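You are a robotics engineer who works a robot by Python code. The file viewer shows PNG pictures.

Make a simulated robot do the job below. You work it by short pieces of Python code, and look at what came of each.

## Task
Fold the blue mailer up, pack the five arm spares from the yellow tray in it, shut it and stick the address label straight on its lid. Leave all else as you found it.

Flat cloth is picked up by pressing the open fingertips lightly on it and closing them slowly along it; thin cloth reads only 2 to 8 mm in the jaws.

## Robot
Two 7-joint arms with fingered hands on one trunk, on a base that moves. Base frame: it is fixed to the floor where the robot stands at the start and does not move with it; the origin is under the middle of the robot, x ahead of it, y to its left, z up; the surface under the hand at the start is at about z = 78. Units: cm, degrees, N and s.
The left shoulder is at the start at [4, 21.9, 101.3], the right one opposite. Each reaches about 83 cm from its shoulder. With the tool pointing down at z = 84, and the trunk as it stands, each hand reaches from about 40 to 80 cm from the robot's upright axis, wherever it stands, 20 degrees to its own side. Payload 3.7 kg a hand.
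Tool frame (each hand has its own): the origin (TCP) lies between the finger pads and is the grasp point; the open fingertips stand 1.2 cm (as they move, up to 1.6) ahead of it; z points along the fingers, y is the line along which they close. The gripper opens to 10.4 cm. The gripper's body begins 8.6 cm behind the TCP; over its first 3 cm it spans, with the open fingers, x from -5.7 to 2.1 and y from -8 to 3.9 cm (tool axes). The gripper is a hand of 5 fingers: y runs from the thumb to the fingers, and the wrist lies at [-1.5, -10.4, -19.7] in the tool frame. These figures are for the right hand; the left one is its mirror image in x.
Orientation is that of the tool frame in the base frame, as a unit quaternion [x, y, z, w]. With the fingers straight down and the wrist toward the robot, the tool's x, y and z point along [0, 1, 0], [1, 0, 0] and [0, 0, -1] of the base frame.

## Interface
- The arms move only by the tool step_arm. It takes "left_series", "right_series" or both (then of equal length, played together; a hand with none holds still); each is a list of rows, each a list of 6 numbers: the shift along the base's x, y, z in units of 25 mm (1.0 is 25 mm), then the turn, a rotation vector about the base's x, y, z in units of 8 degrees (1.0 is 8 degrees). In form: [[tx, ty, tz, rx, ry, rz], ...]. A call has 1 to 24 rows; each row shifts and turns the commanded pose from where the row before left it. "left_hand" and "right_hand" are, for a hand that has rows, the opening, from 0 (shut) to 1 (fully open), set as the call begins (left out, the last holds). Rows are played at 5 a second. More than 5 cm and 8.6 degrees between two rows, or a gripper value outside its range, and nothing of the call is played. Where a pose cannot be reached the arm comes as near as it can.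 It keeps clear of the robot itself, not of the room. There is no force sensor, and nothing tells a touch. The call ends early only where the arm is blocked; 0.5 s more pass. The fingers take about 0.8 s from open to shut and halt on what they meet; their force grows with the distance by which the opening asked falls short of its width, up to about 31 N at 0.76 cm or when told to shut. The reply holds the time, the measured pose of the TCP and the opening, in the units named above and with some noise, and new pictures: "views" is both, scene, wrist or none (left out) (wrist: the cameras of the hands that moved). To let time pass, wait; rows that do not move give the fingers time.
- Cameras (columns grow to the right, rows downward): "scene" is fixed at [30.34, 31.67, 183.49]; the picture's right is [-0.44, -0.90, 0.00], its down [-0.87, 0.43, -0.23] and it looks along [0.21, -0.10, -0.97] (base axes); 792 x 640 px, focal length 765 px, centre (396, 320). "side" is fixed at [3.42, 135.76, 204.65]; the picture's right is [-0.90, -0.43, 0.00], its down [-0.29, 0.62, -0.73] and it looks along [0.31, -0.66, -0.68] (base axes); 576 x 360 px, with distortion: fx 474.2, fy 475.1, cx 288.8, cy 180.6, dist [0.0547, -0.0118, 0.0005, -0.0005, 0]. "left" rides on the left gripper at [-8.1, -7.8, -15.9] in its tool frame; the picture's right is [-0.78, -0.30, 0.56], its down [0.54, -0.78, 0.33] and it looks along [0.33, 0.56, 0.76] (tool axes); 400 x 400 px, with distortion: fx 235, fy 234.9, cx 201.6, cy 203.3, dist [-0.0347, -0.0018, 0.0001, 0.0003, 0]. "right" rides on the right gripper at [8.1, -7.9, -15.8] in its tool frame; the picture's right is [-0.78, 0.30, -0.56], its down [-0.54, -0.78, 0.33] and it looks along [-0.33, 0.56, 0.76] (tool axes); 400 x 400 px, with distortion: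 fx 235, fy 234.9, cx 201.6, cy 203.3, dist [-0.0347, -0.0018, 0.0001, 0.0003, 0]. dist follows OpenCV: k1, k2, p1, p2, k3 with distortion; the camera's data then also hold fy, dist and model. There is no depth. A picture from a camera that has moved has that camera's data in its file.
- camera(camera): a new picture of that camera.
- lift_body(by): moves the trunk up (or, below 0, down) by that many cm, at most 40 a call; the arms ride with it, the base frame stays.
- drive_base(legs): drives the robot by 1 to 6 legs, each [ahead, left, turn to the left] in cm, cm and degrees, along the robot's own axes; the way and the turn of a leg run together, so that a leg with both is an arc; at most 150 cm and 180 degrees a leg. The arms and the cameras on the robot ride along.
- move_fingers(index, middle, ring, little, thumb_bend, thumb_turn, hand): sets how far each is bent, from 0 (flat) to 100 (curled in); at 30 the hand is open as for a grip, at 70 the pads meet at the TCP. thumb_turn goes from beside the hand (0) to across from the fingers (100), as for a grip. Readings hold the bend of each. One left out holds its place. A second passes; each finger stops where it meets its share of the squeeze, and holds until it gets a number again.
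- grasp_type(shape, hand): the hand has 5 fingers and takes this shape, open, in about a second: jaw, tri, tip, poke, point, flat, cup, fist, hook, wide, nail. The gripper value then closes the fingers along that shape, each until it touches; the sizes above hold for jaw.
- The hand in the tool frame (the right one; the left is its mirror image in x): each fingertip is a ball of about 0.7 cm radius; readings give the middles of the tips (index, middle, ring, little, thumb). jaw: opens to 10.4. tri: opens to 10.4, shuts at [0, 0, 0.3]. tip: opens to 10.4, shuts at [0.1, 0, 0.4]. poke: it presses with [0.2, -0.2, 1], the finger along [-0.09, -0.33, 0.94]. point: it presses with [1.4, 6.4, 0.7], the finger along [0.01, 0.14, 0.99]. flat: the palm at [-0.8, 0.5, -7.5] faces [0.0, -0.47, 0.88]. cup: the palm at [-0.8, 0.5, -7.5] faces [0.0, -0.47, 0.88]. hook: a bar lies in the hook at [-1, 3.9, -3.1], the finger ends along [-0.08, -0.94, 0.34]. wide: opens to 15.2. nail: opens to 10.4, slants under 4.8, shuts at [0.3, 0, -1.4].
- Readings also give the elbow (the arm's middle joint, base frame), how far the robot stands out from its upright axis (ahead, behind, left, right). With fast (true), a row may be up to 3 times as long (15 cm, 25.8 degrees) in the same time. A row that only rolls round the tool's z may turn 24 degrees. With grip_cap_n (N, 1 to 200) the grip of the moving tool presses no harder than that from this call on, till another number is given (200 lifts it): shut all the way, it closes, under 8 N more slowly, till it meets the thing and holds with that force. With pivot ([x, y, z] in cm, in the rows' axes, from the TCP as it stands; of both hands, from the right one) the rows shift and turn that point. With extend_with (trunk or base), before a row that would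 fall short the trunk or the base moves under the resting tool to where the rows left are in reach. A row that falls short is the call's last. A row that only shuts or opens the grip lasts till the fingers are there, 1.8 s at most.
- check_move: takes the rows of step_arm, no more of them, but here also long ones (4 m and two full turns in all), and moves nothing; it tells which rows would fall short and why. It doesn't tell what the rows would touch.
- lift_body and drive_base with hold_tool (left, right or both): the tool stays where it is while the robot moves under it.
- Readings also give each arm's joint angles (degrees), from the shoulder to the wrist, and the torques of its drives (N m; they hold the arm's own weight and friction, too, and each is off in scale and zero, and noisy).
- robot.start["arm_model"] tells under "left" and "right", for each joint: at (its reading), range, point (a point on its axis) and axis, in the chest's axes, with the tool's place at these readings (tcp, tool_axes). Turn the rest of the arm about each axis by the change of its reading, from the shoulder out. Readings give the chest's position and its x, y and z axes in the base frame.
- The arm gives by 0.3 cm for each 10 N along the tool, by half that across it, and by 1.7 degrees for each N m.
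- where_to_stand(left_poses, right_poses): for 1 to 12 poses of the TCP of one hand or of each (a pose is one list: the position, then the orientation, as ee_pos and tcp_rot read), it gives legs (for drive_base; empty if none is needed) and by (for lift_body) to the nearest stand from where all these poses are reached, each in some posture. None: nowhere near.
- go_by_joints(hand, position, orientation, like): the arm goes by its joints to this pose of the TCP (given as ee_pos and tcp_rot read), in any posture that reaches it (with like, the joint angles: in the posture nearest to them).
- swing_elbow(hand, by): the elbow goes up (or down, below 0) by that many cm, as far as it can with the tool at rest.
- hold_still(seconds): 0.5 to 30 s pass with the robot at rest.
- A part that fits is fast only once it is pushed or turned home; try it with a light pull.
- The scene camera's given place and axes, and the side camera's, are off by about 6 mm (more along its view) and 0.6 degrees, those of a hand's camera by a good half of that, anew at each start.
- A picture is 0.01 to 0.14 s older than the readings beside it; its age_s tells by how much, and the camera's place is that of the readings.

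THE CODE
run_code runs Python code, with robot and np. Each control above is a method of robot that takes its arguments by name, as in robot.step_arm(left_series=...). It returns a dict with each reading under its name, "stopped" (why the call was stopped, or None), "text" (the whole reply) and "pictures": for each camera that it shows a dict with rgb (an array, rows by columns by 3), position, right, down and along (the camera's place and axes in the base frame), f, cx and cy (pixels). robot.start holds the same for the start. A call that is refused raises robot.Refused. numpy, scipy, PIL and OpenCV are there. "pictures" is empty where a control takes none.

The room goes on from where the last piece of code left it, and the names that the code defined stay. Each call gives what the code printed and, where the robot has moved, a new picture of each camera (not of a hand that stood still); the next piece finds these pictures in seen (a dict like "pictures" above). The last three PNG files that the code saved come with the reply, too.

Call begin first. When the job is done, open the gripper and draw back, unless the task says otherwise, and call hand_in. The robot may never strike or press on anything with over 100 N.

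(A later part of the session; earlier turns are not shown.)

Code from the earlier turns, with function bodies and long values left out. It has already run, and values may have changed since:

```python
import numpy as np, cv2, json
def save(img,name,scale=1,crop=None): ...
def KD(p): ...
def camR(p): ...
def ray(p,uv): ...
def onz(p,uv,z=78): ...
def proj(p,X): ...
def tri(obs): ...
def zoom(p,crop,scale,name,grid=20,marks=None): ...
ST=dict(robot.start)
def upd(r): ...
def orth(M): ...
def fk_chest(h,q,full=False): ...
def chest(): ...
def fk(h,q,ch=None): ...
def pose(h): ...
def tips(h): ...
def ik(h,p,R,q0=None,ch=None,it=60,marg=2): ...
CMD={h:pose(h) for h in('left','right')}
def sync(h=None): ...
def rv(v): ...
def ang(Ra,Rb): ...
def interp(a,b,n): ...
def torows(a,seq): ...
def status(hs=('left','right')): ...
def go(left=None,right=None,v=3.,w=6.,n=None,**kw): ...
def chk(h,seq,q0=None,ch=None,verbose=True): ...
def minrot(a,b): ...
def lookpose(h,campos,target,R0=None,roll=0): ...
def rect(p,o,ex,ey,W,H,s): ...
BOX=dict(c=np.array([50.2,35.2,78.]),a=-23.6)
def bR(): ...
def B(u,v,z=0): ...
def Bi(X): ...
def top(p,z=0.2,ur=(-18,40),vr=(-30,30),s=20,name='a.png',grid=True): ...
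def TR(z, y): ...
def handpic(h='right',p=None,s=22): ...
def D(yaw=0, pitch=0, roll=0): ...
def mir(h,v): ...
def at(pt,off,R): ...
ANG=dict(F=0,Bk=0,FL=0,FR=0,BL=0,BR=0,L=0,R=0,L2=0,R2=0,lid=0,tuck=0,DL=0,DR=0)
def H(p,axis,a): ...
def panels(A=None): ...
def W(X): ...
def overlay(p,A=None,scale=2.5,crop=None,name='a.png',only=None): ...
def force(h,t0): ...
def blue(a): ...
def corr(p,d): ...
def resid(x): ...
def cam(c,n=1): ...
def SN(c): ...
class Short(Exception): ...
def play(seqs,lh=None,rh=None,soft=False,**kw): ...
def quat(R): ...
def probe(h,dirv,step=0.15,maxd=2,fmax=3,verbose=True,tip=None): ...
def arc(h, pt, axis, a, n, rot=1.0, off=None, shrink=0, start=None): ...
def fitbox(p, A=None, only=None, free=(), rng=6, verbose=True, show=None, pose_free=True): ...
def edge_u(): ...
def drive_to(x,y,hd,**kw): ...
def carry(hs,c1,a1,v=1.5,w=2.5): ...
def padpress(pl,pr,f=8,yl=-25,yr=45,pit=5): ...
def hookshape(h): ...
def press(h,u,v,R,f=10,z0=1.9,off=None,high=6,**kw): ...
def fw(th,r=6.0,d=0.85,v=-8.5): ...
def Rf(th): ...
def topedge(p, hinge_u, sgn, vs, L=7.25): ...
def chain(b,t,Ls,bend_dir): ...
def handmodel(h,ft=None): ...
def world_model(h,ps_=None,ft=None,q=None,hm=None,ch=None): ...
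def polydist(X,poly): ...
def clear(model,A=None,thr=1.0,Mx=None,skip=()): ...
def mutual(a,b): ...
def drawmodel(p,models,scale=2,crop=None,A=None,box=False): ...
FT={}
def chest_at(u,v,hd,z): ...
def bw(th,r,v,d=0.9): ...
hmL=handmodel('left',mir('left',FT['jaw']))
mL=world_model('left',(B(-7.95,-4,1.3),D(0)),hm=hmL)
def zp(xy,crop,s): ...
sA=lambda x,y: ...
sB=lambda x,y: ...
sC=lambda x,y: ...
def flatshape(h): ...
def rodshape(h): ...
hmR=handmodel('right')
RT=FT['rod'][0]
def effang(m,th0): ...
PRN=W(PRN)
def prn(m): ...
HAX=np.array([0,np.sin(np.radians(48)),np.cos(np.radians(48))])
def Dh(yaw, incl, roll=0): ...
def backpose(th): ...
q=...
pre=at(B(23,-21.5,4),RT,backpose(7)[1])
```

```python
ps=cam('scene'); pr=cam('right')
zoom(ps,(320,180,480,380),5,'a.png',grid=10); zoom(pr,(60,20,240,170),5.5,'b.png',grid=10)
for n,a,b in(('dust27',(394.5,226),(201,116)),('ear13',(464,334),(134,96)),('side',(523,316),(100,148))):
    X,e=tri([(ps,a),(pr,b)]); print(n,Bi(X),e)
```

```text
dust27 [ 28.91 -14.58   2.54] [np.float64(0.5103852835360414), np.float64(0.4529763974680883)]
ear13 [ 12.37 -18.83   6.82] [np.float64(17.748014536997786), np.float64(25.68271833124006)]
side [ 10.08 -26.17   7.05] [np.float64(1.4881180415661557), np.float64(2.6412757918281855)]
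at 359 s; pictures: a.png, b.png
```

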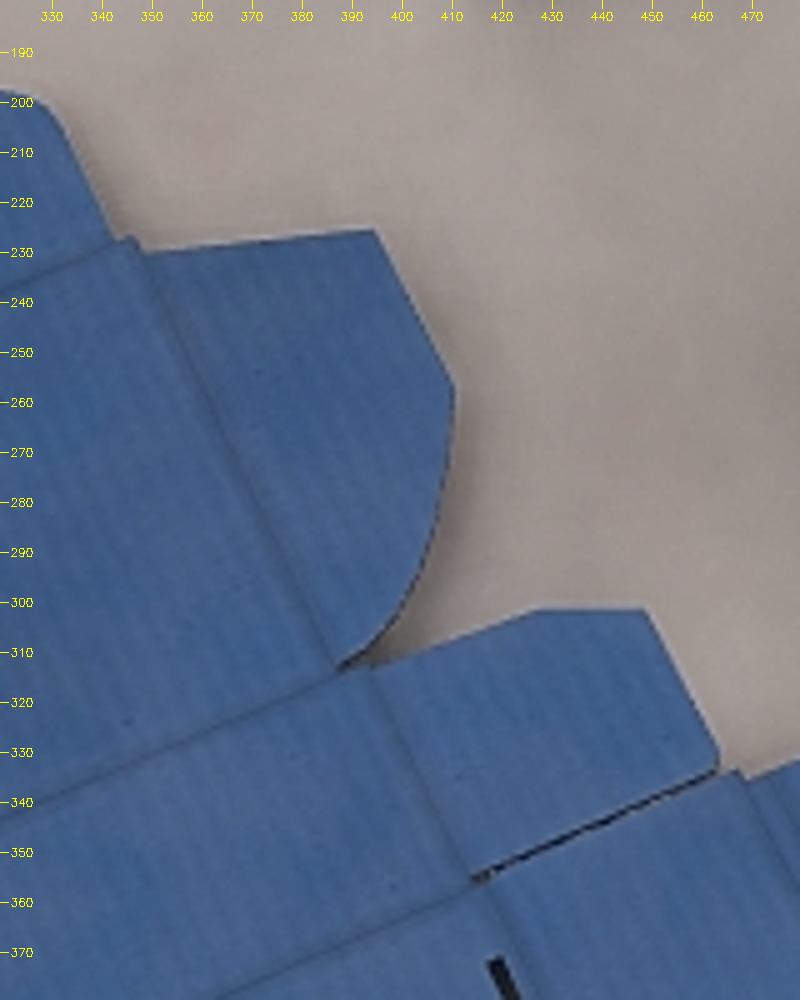

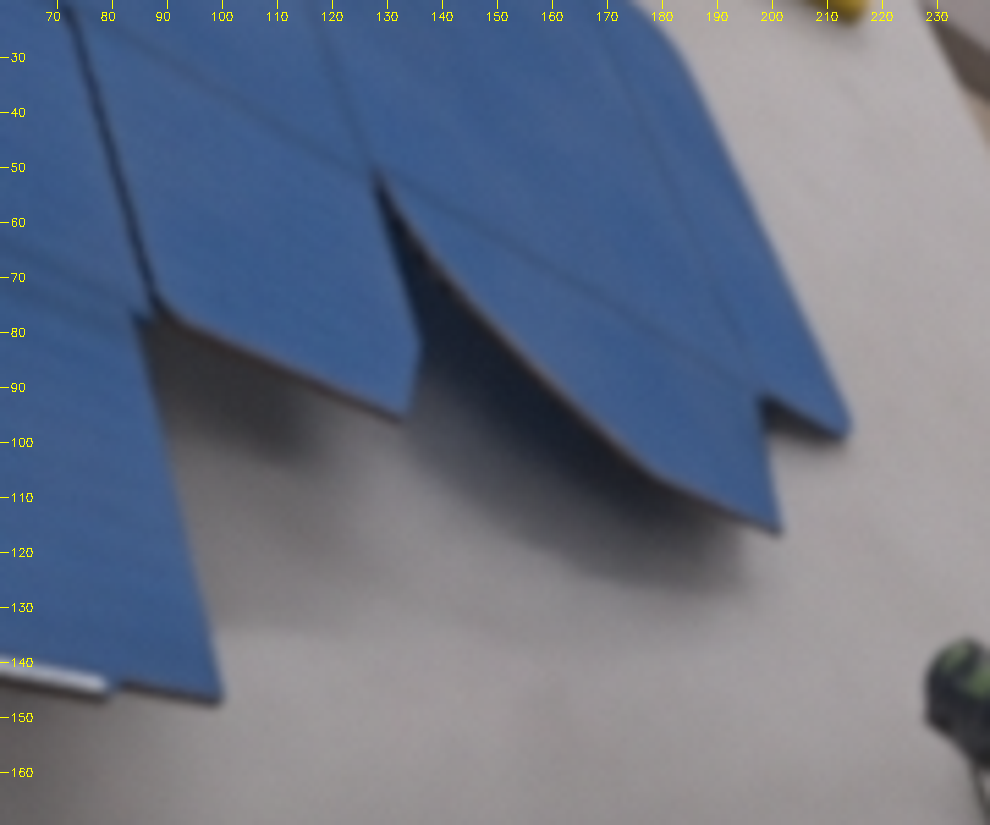

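```python
pin=B(-6.5,-0.5); BOX['a']+=4.7; BOX['c']=pin-bR()@[-7.95,-0.5,0]; print(BOX)
def tiltM(zf):
    a=np.degrees(np.arcsin(zf/45.3)); M=H([37.35,0,0],[0,1,0],a); M[0,3]-=45.3*(1-np.cos(np.radians(a))); return M
Mx=tiltM(11); print(Mx[:3,:3]@[27.7,-17.55,0.2]+Mx[:3,3],Bi(tri([(ps,(394.5,226)),(pr,(201,116))])[0]))
c1=at(B(20.5,-20,1.6),RT,Dh(50,38)); c2=at(B(23,-15.5,1.5),RT,Dh(50,38)); c3=at(B(23,-13.5,5),RT,Dh(55,24))
q=np.array(ST['right_joint angles'])
for t in [CMD['right']]+interp(CMD['right'],c1,3)+[c2,c3]:
    q,e=ik('right',*t,q); m=world_model('right',t,hm=hmR,q=q); print('%.2f'%e,clear(m,None,1.0,Mx),prn(m))
```

```text
{'c': array([39.89, 34.38, 78.  ]), 'a': np.float64(-2.7207706868839194)}
[ 26.68 -17.55   2.54] [ 26.19 -17.43   2.54]
0.00 {} 4.0
0.00 {} 1.6
0.00 {} 2.9
0.01 {'table:thumb3': 0.6, 'table:thumb2': 0.8, 'table:index3': 0.8, 'table:middle1': 1.0} 2.8
0.01 {'DR:index2': -0.8, 'DR:index3': -0.5, 'DR:index1': 0.1, 'table:thumb3': 0.5, 'table:thumb2': 0.7, 'table:index3': 0.7, 'table:middle1': 0.9, 'table:middle2': 1.0} 5.9
0.00 {'DR:index3': 0.7, 'DR:thumb3': 1.0} 3.5
at 359 s; pictures: none, as the robot has not moved
```

```python
go(right=at(B(20.5,-21,9),RT,Dh(50,38)),v=2); go(right=c1,v=1.5); pa=cam('right')
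go(right=c2,v=1); go(right=c3,v=1,w=3); status()
save(np.hstack([pa['rgb'],cam('right')['rgb']]),'a.png',1.8)
```

```text
left p [31.98 34.3  93.56] err [ 0.06  0.05 -0.04] 0.3deg w 0.14 q [  83   27  -71  128   57 -102   79]
right p [58.3  12.47 77.46] err [ 0.25 -0.01 -0.27] 0.3deg w 5.55 q [ 70  43 -82  64 121 -34 -53]
at 366 s; pictures: scene, right, side, a.png
```

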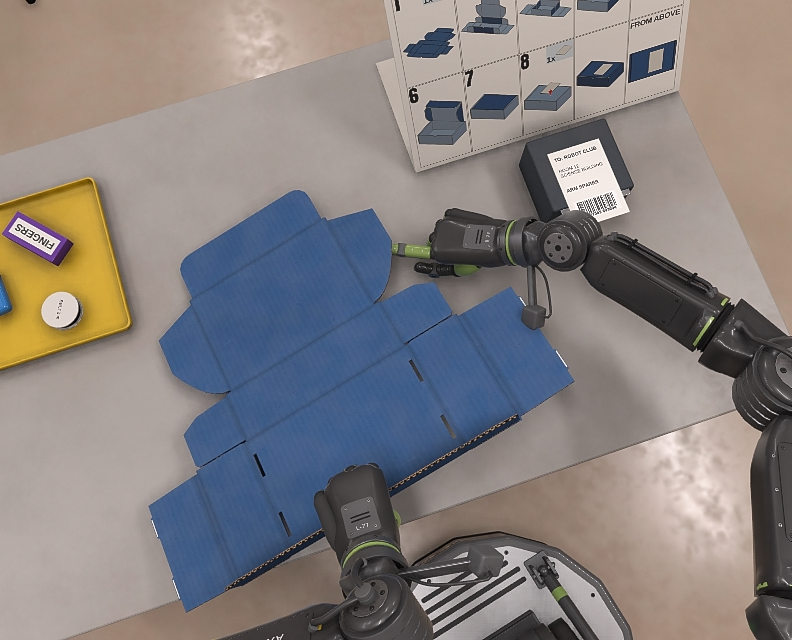

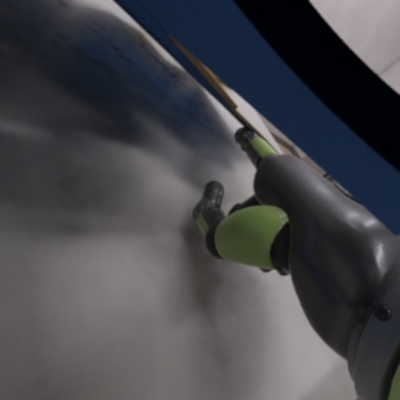

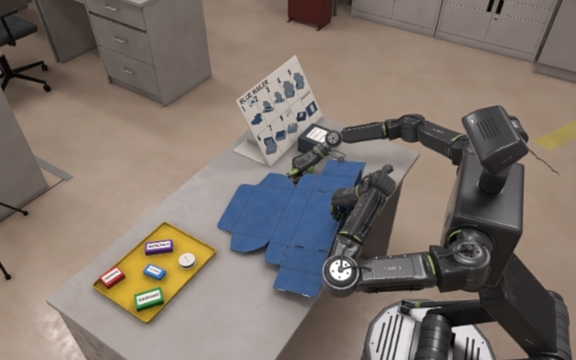

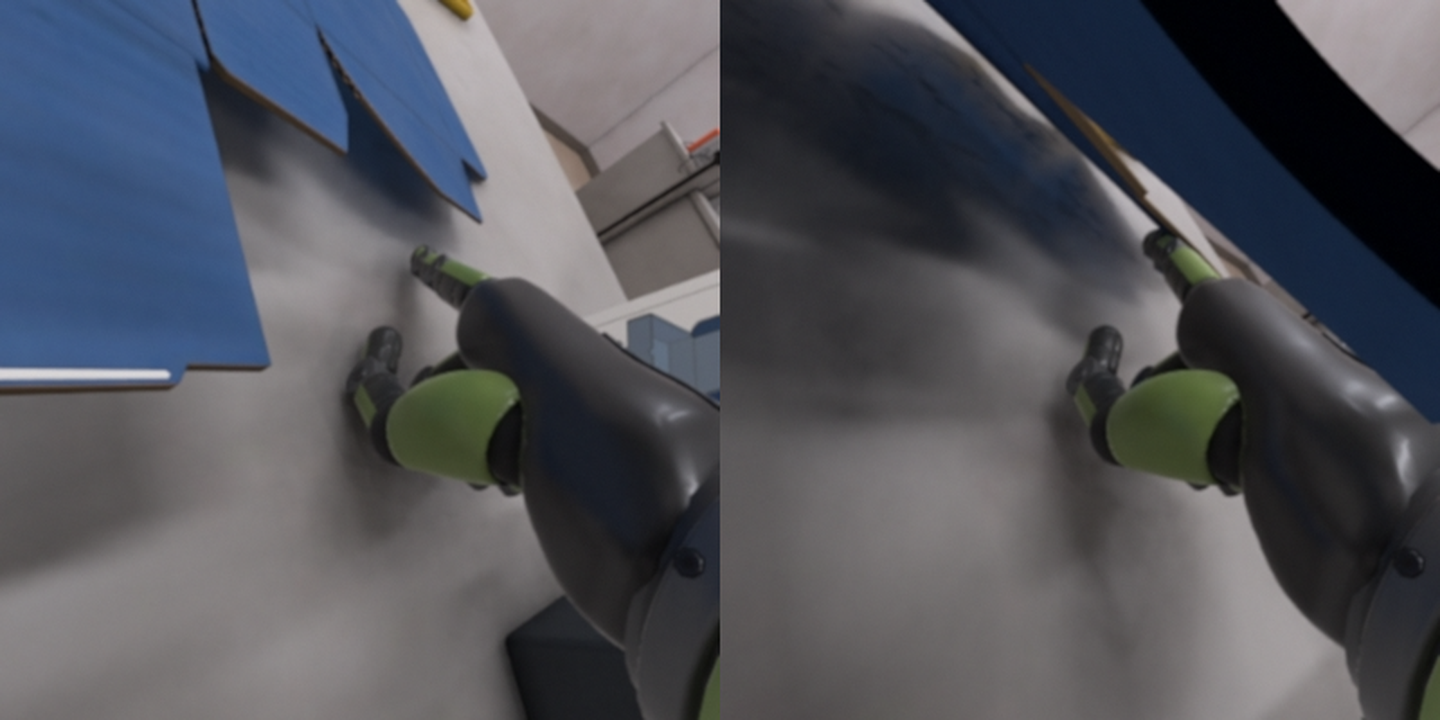

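```python
go(left=(CMD['left'][0]+[0,0,-5.5],rv([0,0,-5])@CMD['left'][1]),v=0.8,w=1); status()
zoom(cam('side'),(180,130,460,330),4,'a.png',grid=0); save(cam('right')['rgb'],'b.png',2)
```

```text
left p [32.04 34.27 87.81] err [ 0.12  0.02 -0.29] 0.1deg w 0.1 q [ 78  31 -77 129  49 -93  75]
right p [58.26 12.46 77.51] err [ 0.21 -0.02 -0.22] 0.3deg w 4.99 q [ 70  43 -82  64 121 -34 -52]
at 368 s; pictures: scene, right, left, side, a.png, b.png
```

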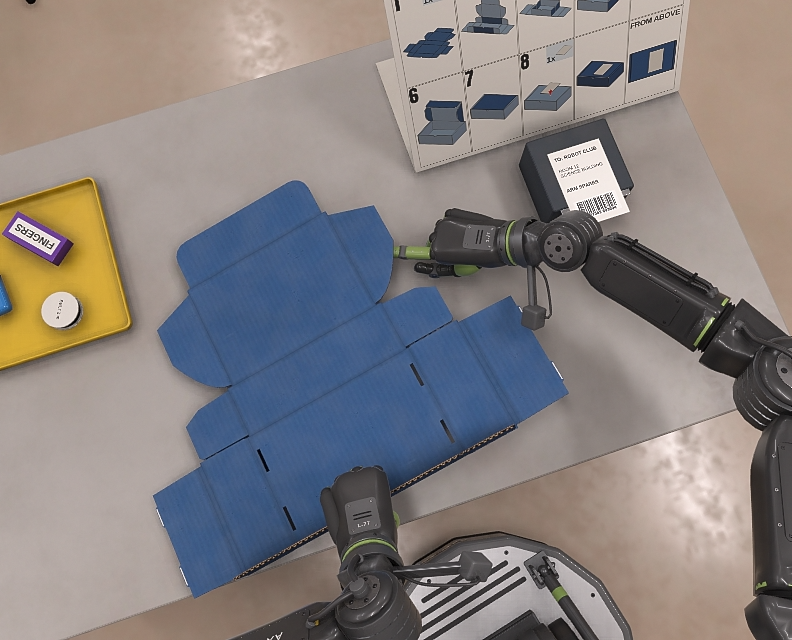

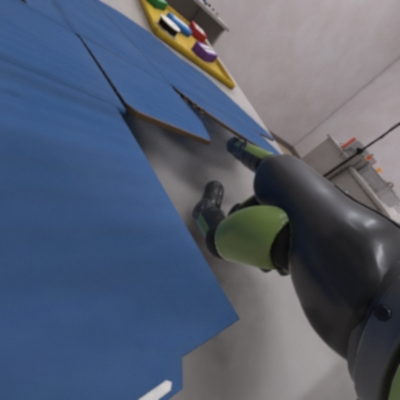

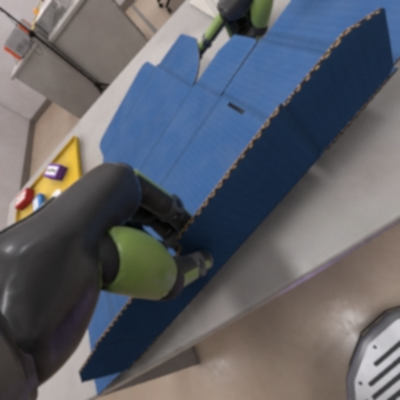

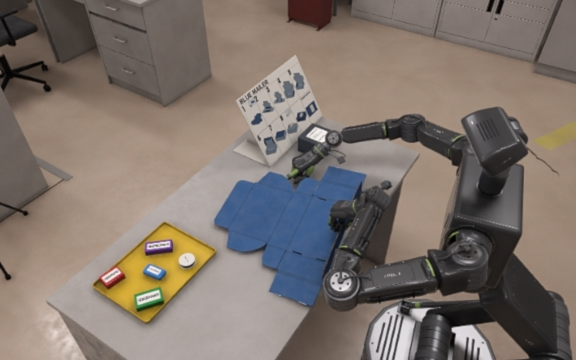

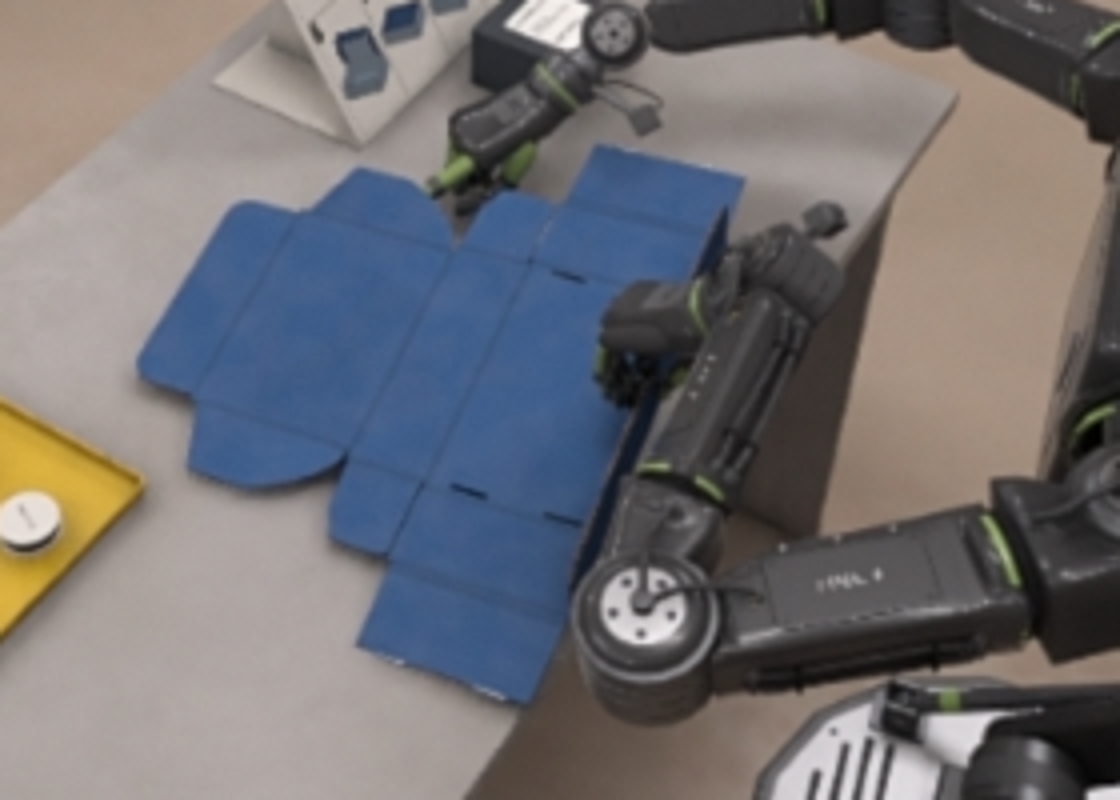

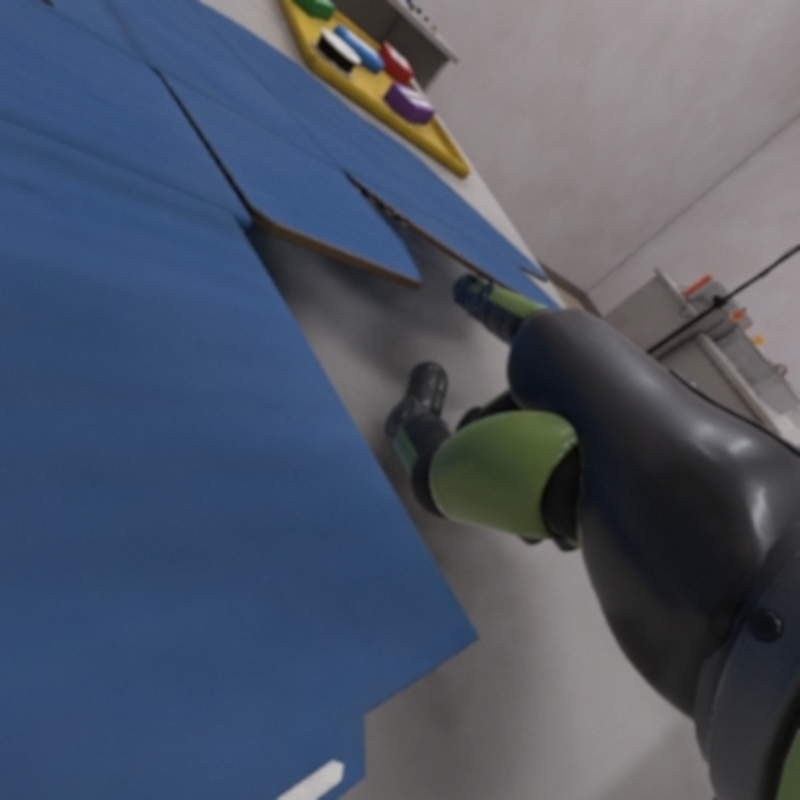

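```python
go(left=(CMD['left'][0]+[0,0,-5.6],None),right=(CMD['right'][0]+bR()@[0,1.5,0],None),v=0.7,w=1); status()
ps=cam('scene',2); zoom(ps,(130,160,600,620),2.5,'a.png',grid=20); zoom(cam('side'),(180,130,460,330),4,'b.png',grid=0)
```

```text
left p [32.04 34.31 82.48] err [ 0.12  0.06 -0.02] 0.1deg w 0.08 q [ 71  32 -82 128  40 -89  75]
right p [58.1  13.93 77.52] err [-0.02 -0.05 -0.21] 0.3deg w 5.39 q [ 71  42 -83  65 119 -32 -49]
at 370 s; pictures: scene, right, left, side, a.png, b.png
```

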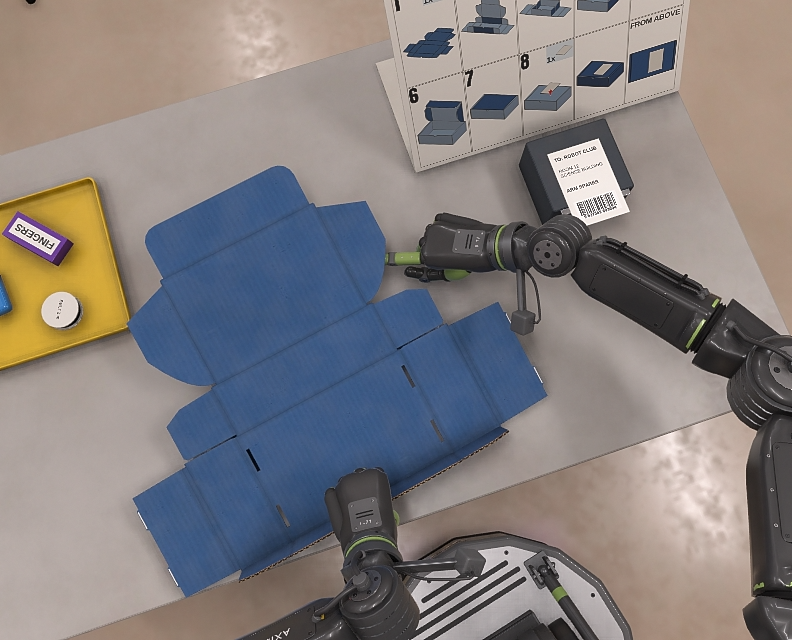

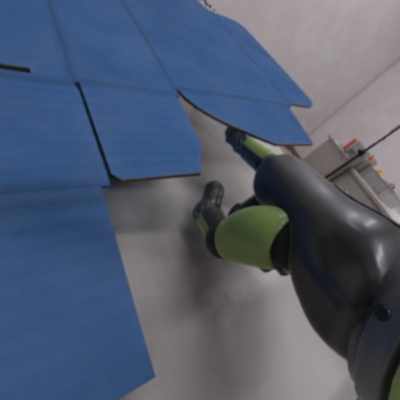

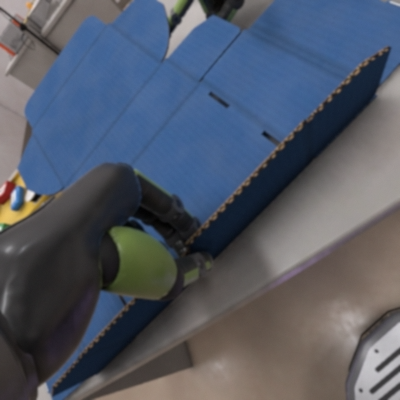

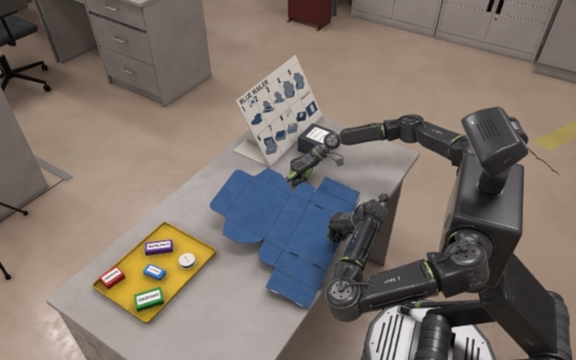

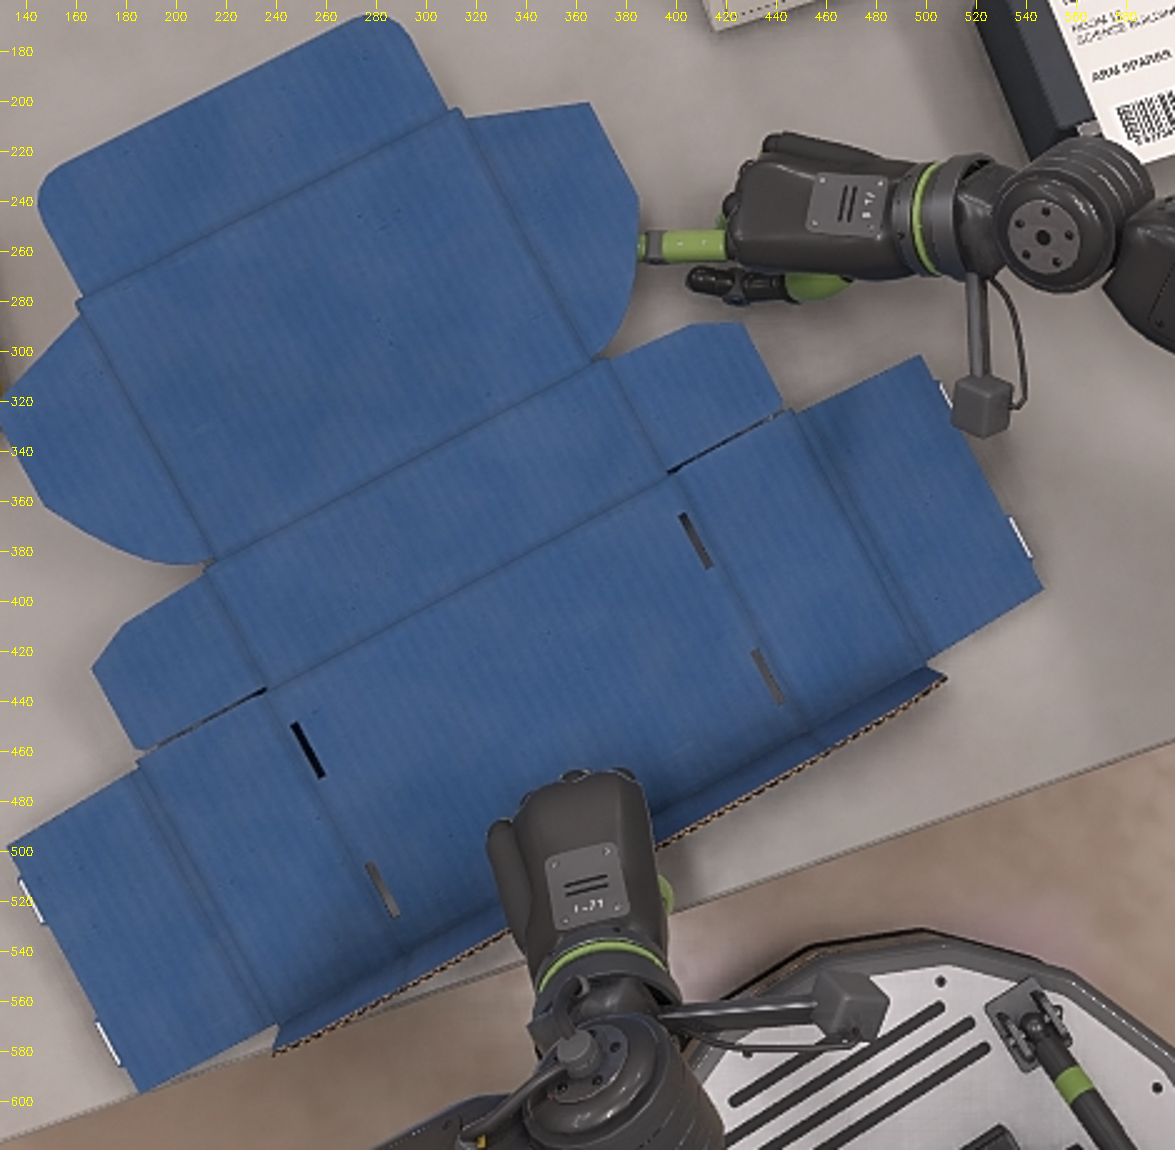

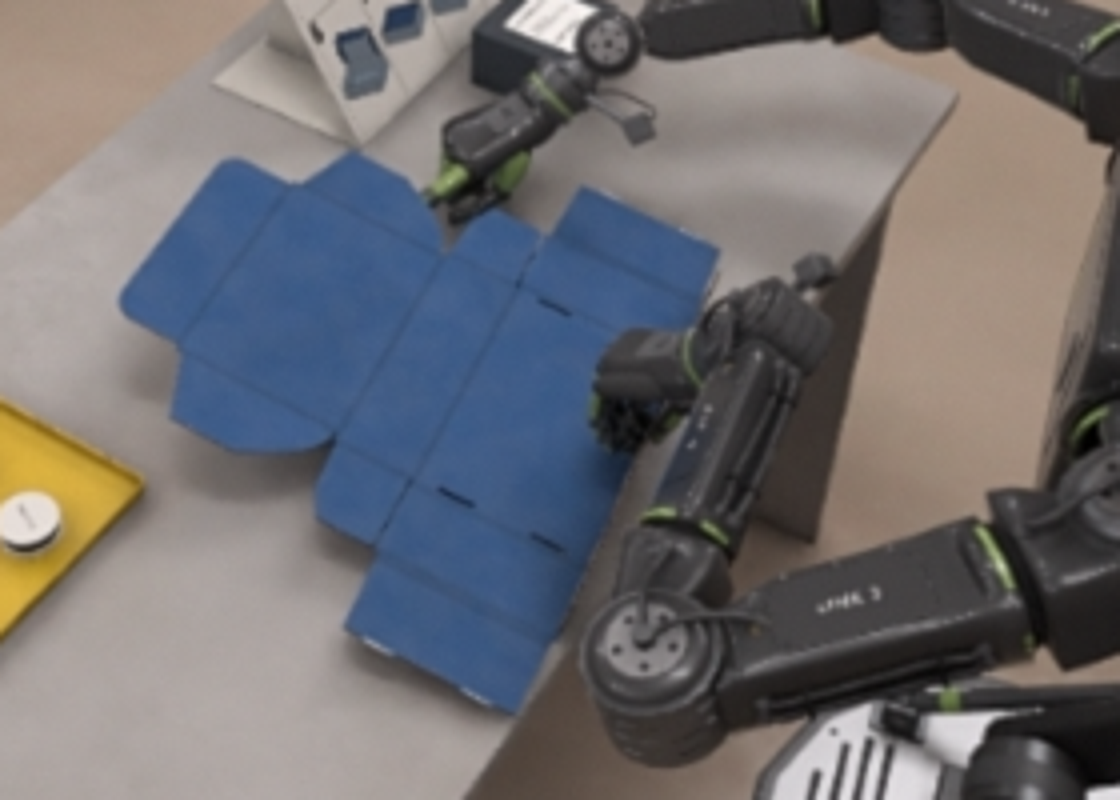

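```python
_panels0=panels
ANG['tilt']=0
def panels(A=None):
    A=dict(ANG,**(A or {})); out=_panels0(A)
    if A['tilt']:
        M=H([-7.95,0,0],[0,-1,0],A['tilt']); out={n:(M@m,p@M[:3,:3].T+M[:3,3]) for n,(m,p) in out.items()}
    return out
BOX['c']=np.array([39.9,35.3,78.]); BOX['a']=2.0
o=fitbox(ps,A=dict(tilt=11),free=('tilt',),only=('lid','tuck','DL','DR','BL','BR','R2','L2','L','R'),rng=12)
overlay(ps,o,crop=(110,150,600,620),scale=2.2); print(Bi(tips('right')[0]),Bi(tips('left')),edge_u())
```

```text
BOX [40.62 35.07 78.  ] 2.62 n 200 med 0.26 {'tilt': 14.7}
[ 20.41 -14.07   5.25] [[-8.28 -1.11  4.18]
 [-7.96  0.44  4.28]
 [-8.    2.28  4.67]
 [-7.02  3.61  5.8 ]
 [-9.39 -0.26  4.17]] -12.274410835755827
at 370 s; pictures: a.png
```

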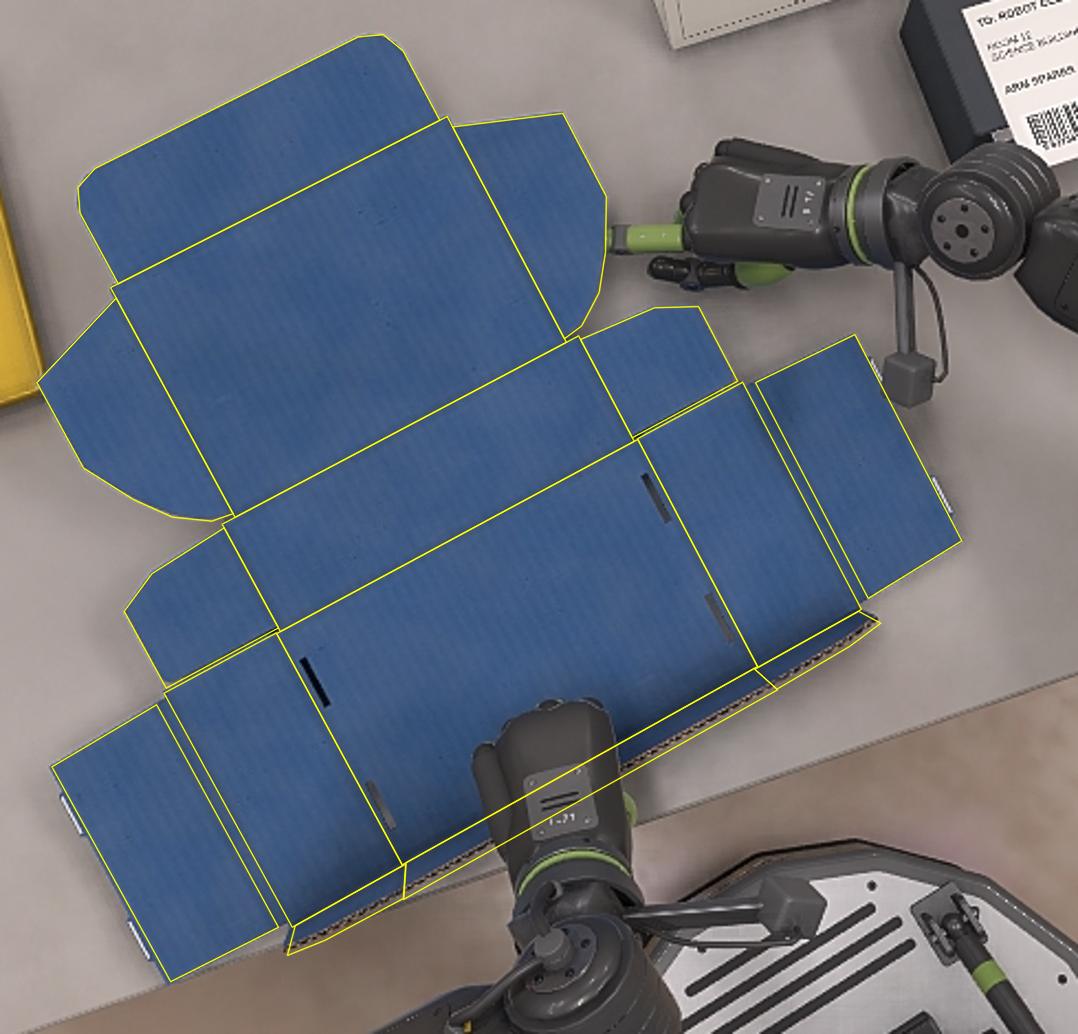

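```python
go(left=(None,None),lh=1,n=5,grip_cap_n=200)
Rl=D(-5,-3); LT=np.array([0.3,5.9,0.35])
go(left=at(B(-2.0,-4,4.0),LT,Rl),v=1.2,w=3); go(left=at(B(-2.0,-4,1.6),LT,Rl),v=0.7)
probe('left',[0,0,-1],0.25,2.0,11,verbose=False); status(); print(Bi(tips('left')))
ps=cam('scene',2); o=fitbox(ps,A=dict(tilt=0,Bk=22,lid=5,DR=5),free=('Bk','lid','DR'),only=('lid','tuck','DL','DR','BL','BR','R2','L2','L','R'),rng=8)
overlay(ps,o,crop=(110,150,600,620),scale=2.2); print(Bi(tips('right')[0]))
```

```text
left p [33.08 31.09 79.68] err [0.16 0.16 0.67] 1.7deg w 9.85 q [ 69  21 -85 120  36 -95  86]
right p [58.24 13.97 77.66] err [ 0.12 -0.01 -0.07] 0.2deg w 5.03 q [ 71  42 -83  65 119 -32 -49]
[[ -1.91  -4.78   1.23]
 [ -1.78  -3.09   1.15]
 [ -1.41  -1.26   1.43]
 [ -1.68   0.17   3.48]
 [-13.5   -3.14   1.6 ]]
BOX [40.9 34.3 78. ] 3.95 n 54 med 0.51 {'Bk': 35.6, 'lid': 10.2, 'DR': 51.0}
[ 20.55 -14.37   4.88]
at 382 s; pictures: scene, right, left, side, a.png
```

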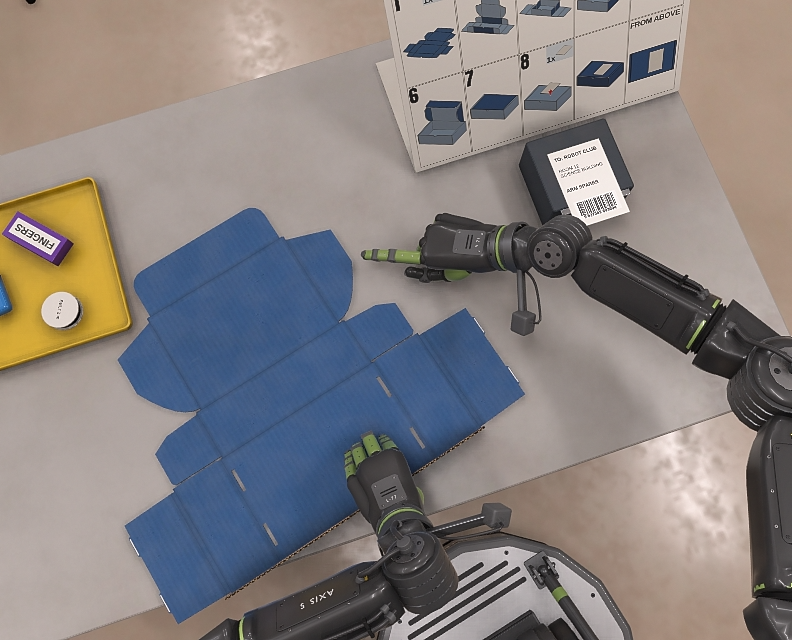

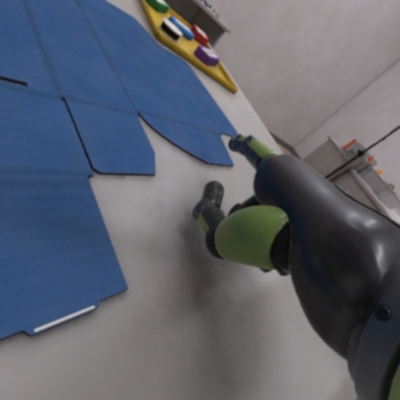

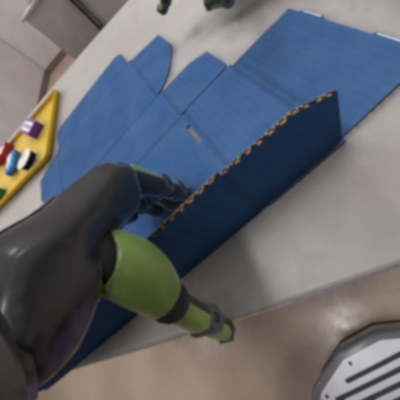

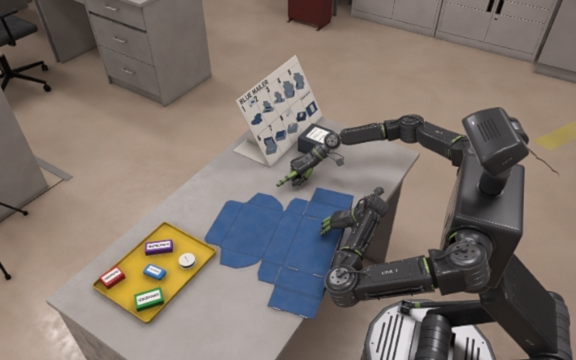

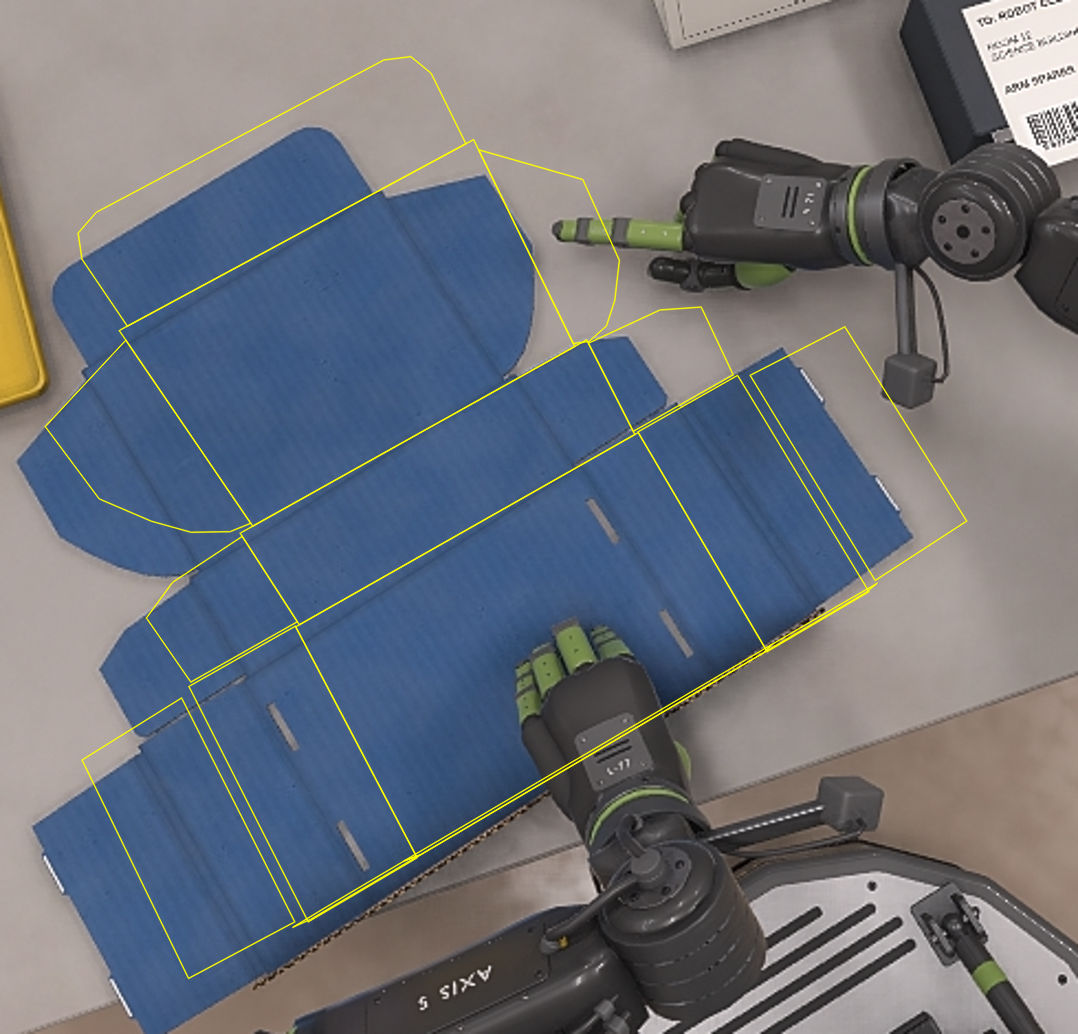

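```python
BOX['c']=np.array([39.6,38.6,78.]); BOX['a']=4.5
fitbox(ps,only=('lid','tuck','DL','DR','BL','BR','R2','L2','L','R'),rng=14); overlay(ps,crop=(100,150,600,640),scale=2)
go(left=(CMD['left'][0]+[0,0,3.5],None),right=(CMD['right'][0]+[-6,-2,10],None),v=1.5)
go(right=(B(2,-36,20),D(50,30)))
upd(robot.grasp_type(shape='jaw',hand='right')); upd(robot.move_fingers(index=58,middle=58,ring=58,little=62,thumb_bend=10,thumb_turn=20,hand='right')); upd(robot.hold_still(seconds=0.8))
print(ST['right_bend'],ST['right_fingertips']); FT['spat']=np.array(ST['right_fingertips']); hmR=handmodel('right'); status()
```

```text
BOX [39.97 38.11 78.  ] 7.00 n 241 med 0.28 {}
[57.0, 57.0, 57.0, 62.0, 11.0, 35.0] [[0.6, 2.49, 0.44], [-1.07, 2.4, 0.39], [-2.62, 2.53, -0.01], [-4.28, 1.97, -1.19], [8.61, -6.44, -4.17]]
left p [33.01 30.95 82.35] err [ 0.09  0.02 -0.16] 0.3deg w 9.85 q [ 71  21 -82 120  40 -97  84]
right p [46.49  2.61 97.94] err [ 0.15 -0.01 -0.06] 0.2deg w 11.27 q [ 77  77 -71  95 135 -44 -53]
at 389 s; pictures: scene, right, left, side, a.png
```

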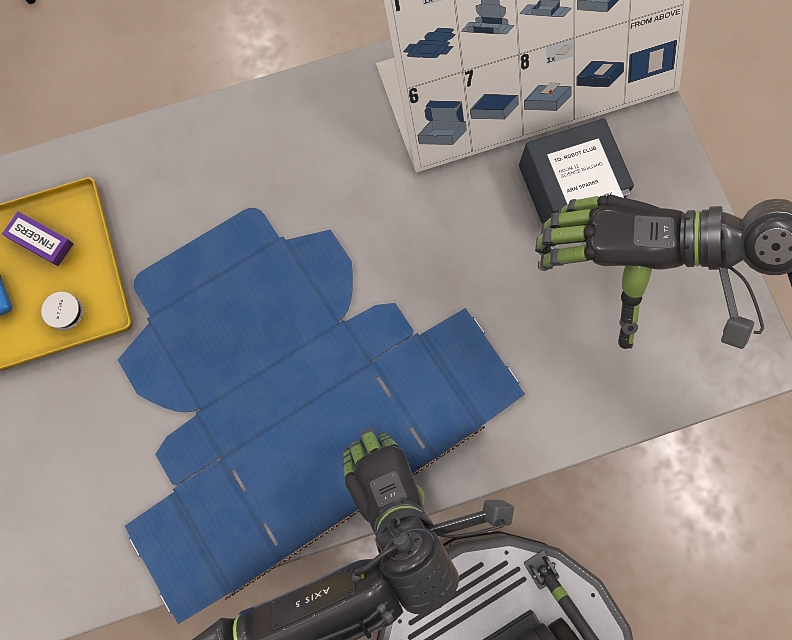

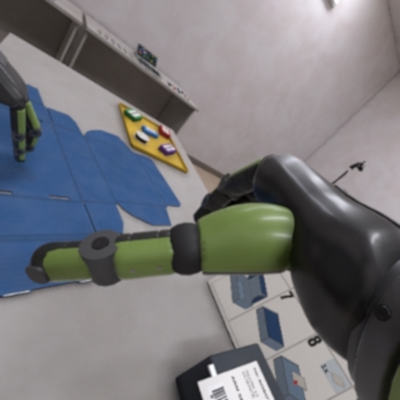

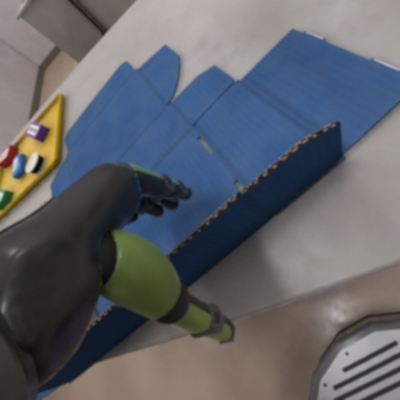

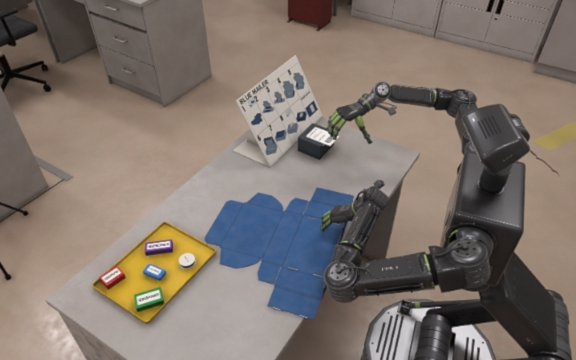

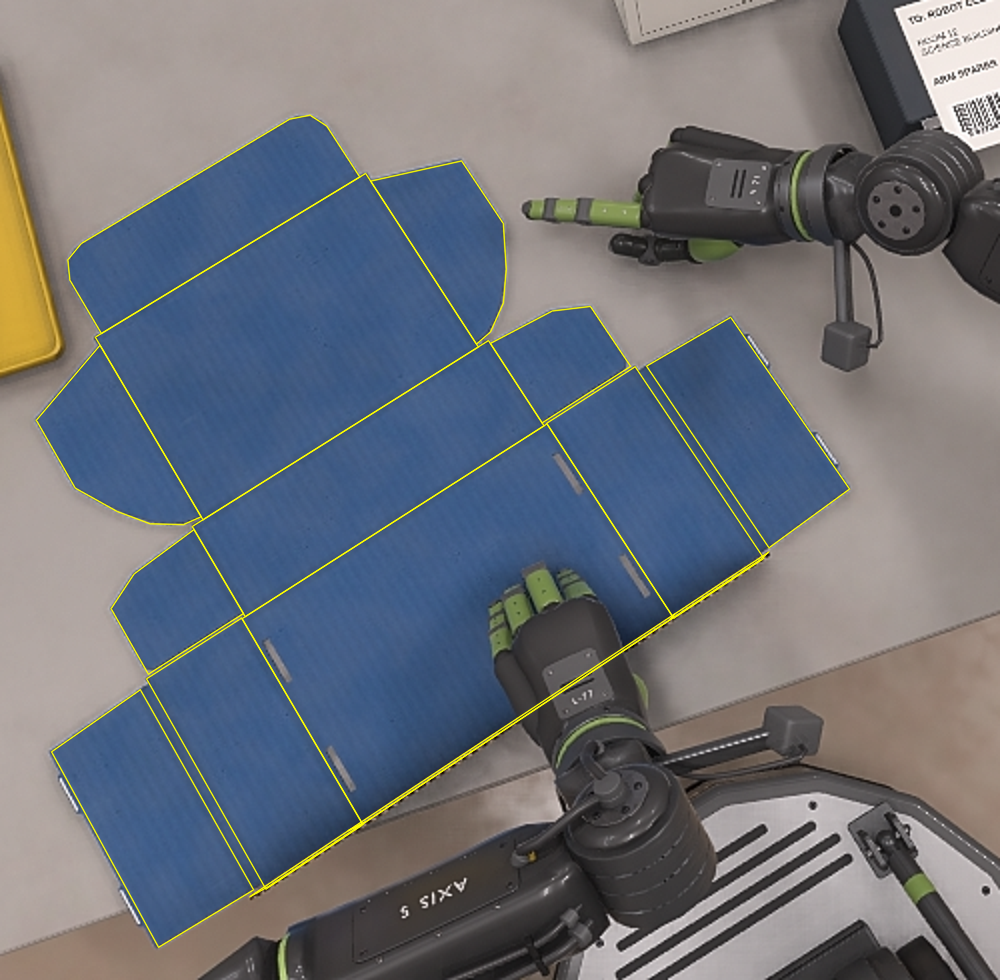

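```python
cur=dict(BOX); BOX['c']=np.array([40,36,78.]); BOX['a']=-3.
SM=FT['spat'][1]
def PU(rho,iota,psi):
    i,s,r=np.radians([iota,psi,rho]); return TR([np.sin(s)*np.cos(i),np.cos(s)*np.cos(i),-np.sin(i)],[np.sin(r),0,-np.cos(r)])
def backpose(th):
    r=np.interp(th,[10,40,80],[15.5,14.5,13.5]); v=np.interp(th,[10,60,100],[-13,-12.5,-12.5])
    return at(bw(th,r,v),SM,PU(np.interp(th,[10,90,130],[5,88,95]),np.interp(th,[10,60,130],[20,10,8]),np.interp(th,[10,60,130],[8,0,-12])))
mL=world_model('left',at(B(-2,-4,1),LT,D(-5,-3)),hm=hmL)
for q0 in ([77,77,-71,95,135,-44,40],[60,40,-60,70,20,-60,150],[60,40,-60,70,100,-60,100]):
    q=np.array(q0,float); print('from',q0)
    for th in (10,20,30,45,60,75,90,110,130):
        q,e=ik('right',*backpose(th),q,it=150); m=world_model('right',backpose(th),hm=hmR,q=q)
        if q0[0]==77:
            a=effang(m,th); print(th,a,'%.2f'%e,q.round(),clear(m,dict(Bk=a),0.8),mutual(m,mL)[0],prn(m))
        else: print(th,'%.2f'%e,q.round())
BOX.update(cur)
```

```text
from [77, 77, -71, 95, 135, -44, 40]
10 16.0 0.02 [ 81.  11. -90.  16. 121. -68.  99.] {'DR:little3': -0.0, 'DR:little2': 0.3, 'table:middle2': 0.3, 'table:middle1': 0.3, 'table:middle3': 0.4, 'table:ring2': 0.4, 'table:ring3': 0.5, 'DR:little1': 0.6, 'table:ring1': 0.6, 'DR:ring1': 0.8} 14.0 13.1
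20 26.0 0.01 [ 83.  25. -91.  45. 116. -55. 104.] {'DR:little3': 0.0, 'DR:little2': 0.4} 19.7 13.7
30 36.0 0.00 [ 83.  33. -92.  61. 112. -46. 103.] {'DR:little3': 0.1, 'DR:little2': 0.7} 21.0 13.9
45 50.0 0.00 [ 83.  42. -92.  78. 105. -33. 100.] {'DR:little3': 0.0} 19.5 13.9
60 64.0 0.00 [ 80.  50. -91.  91.  99. -20.  93.] {'DR:little3': 0.0} 17.7 13.9
75 78.0 0.02 [ 76.  55. -90. 100.  94.  -8.  84.] {'DR:little3': 0.0, 'DR:middle3': 0.7, 'DR:ring3': 0.7} 15.9 14.4
90 92.0 0.01 [  80.   58. -102.  105.   73.   10.   93.] {'DR:little3': 0.0, 'DR:middle3': 0.5, 'DR:ring3': 0.6, 'DR:index3': 0.7} 14.0 14.8
110 116.0 0.01 [  78.   62. -103.  111.   70.   13.   90.] {'DR:little3': 0.1} 10.3 16.9
130 139.0 0.00 [  74.   64. -107.  114.   65.   20.   87.] {'DR:little3': 0.1} 6.9 18.5
from [60, 40, -60, 70, 20, -60, 150]
10 0.02 [ 76.   9. -50.  16.  81. -74. 100.]
20 0.01 [ 68.  20. -50.  45.  80. -70. 106.]
30 0.00 [ 64.  27. -49.  61.  78. -65. 105.]
45 0.00 [ 57.  34. -47.  78.  77. -56. 100.]
60 0.00 [ 49.  40. -44.  91.  77. -45.  92.]
75 0.00 [ 42.  45. -41. 100.  79. -34.  79.]
90 0.00 [ 34.  48. -39. 105.  90. -23.  54.]
110 0.02 [ 26.  51. -36. 111.  99. -21.  43.]
130 0.02 [ 15.  50. -30. 114. 111. -23.  23.]
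from [60, 40, -60, 70, 100, -60, 100]
10 0.01 [ 78.  10. -65.  15.  96. -71. 100.]
20 0.01 [ 73.  23. -66.  45.  93. -64. 107.]
30 0.00 [ 71.  31. -66.  61.  91. -57. 106.]
45 0.00 [ 66.  40. -64.  78.  87. -46. 102.]
60 0.00 [ 60.  46. -62.  91.  85. -34.  94.]
75 0.00 [ 54.  52. -60. 100.  84. -23.  82.]
90 0.01 [ 46.  55. -57. 105. 101. -13.  51.]
110 0.00 [ 35.  57. -49. 111. 110. -13.  36.]
130 0.02 [ 19.  54. -37. 114. 119. -18.  17.]
at 389 s; pictures: none, as the robot has not moved
```

```python
go(left=(B(-7.95,-0.5,9),D(-6)),lh=0.5,v=2); go(left=(B(-7.95,-0.5,4.3),None),v=2)
go(left=(None,None),lh=0,n=5,grip_cap_n=28); print(ST['left_grip_width'],ST['left_fingertips'])
go(left=(CMD['left'][0]+[0,0,1.5],None),n=2)
ps=cam('scene'); fitbox(ps,only=('lid','tuck','DL','DR','BL','BR','R2','L2','L','R'),rng=14)
go(left=(CMD['left'][0]+[-0.3,-1,0],rv([0,0,-12])@CMD['left'][1]),w=1.5); BOX['a']-=7; BOX['c']=CMD['left'][0]*[1,1,0]+[0,0,78]-bR()@[-7.95,-0.5,0]
ps=cam('scene'); fitbox(ps,only=('lid','tuck','DL','DR','BL','BR','R2','L2','L','R'),rng=16); overlay(ps,crop=(100,150,600,640),scale=2)
```

```text
0.02 [[-0.57, 0.4, 0.36], [0.97, 0.28, 0.32], [2.75, -0.02, 0.12], [4.29, 0.16, -1.2], [-0.09, -0.92, 0.25]]
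BOX [39.67 38.3  78.  ] 9.13 n 184 med 0.57 {}
BOX [39.36 36.64 78.  ] 4.54 n 208 med 0.46 {}
at 397 s; pictures: scene, right, left, side, a.png
```

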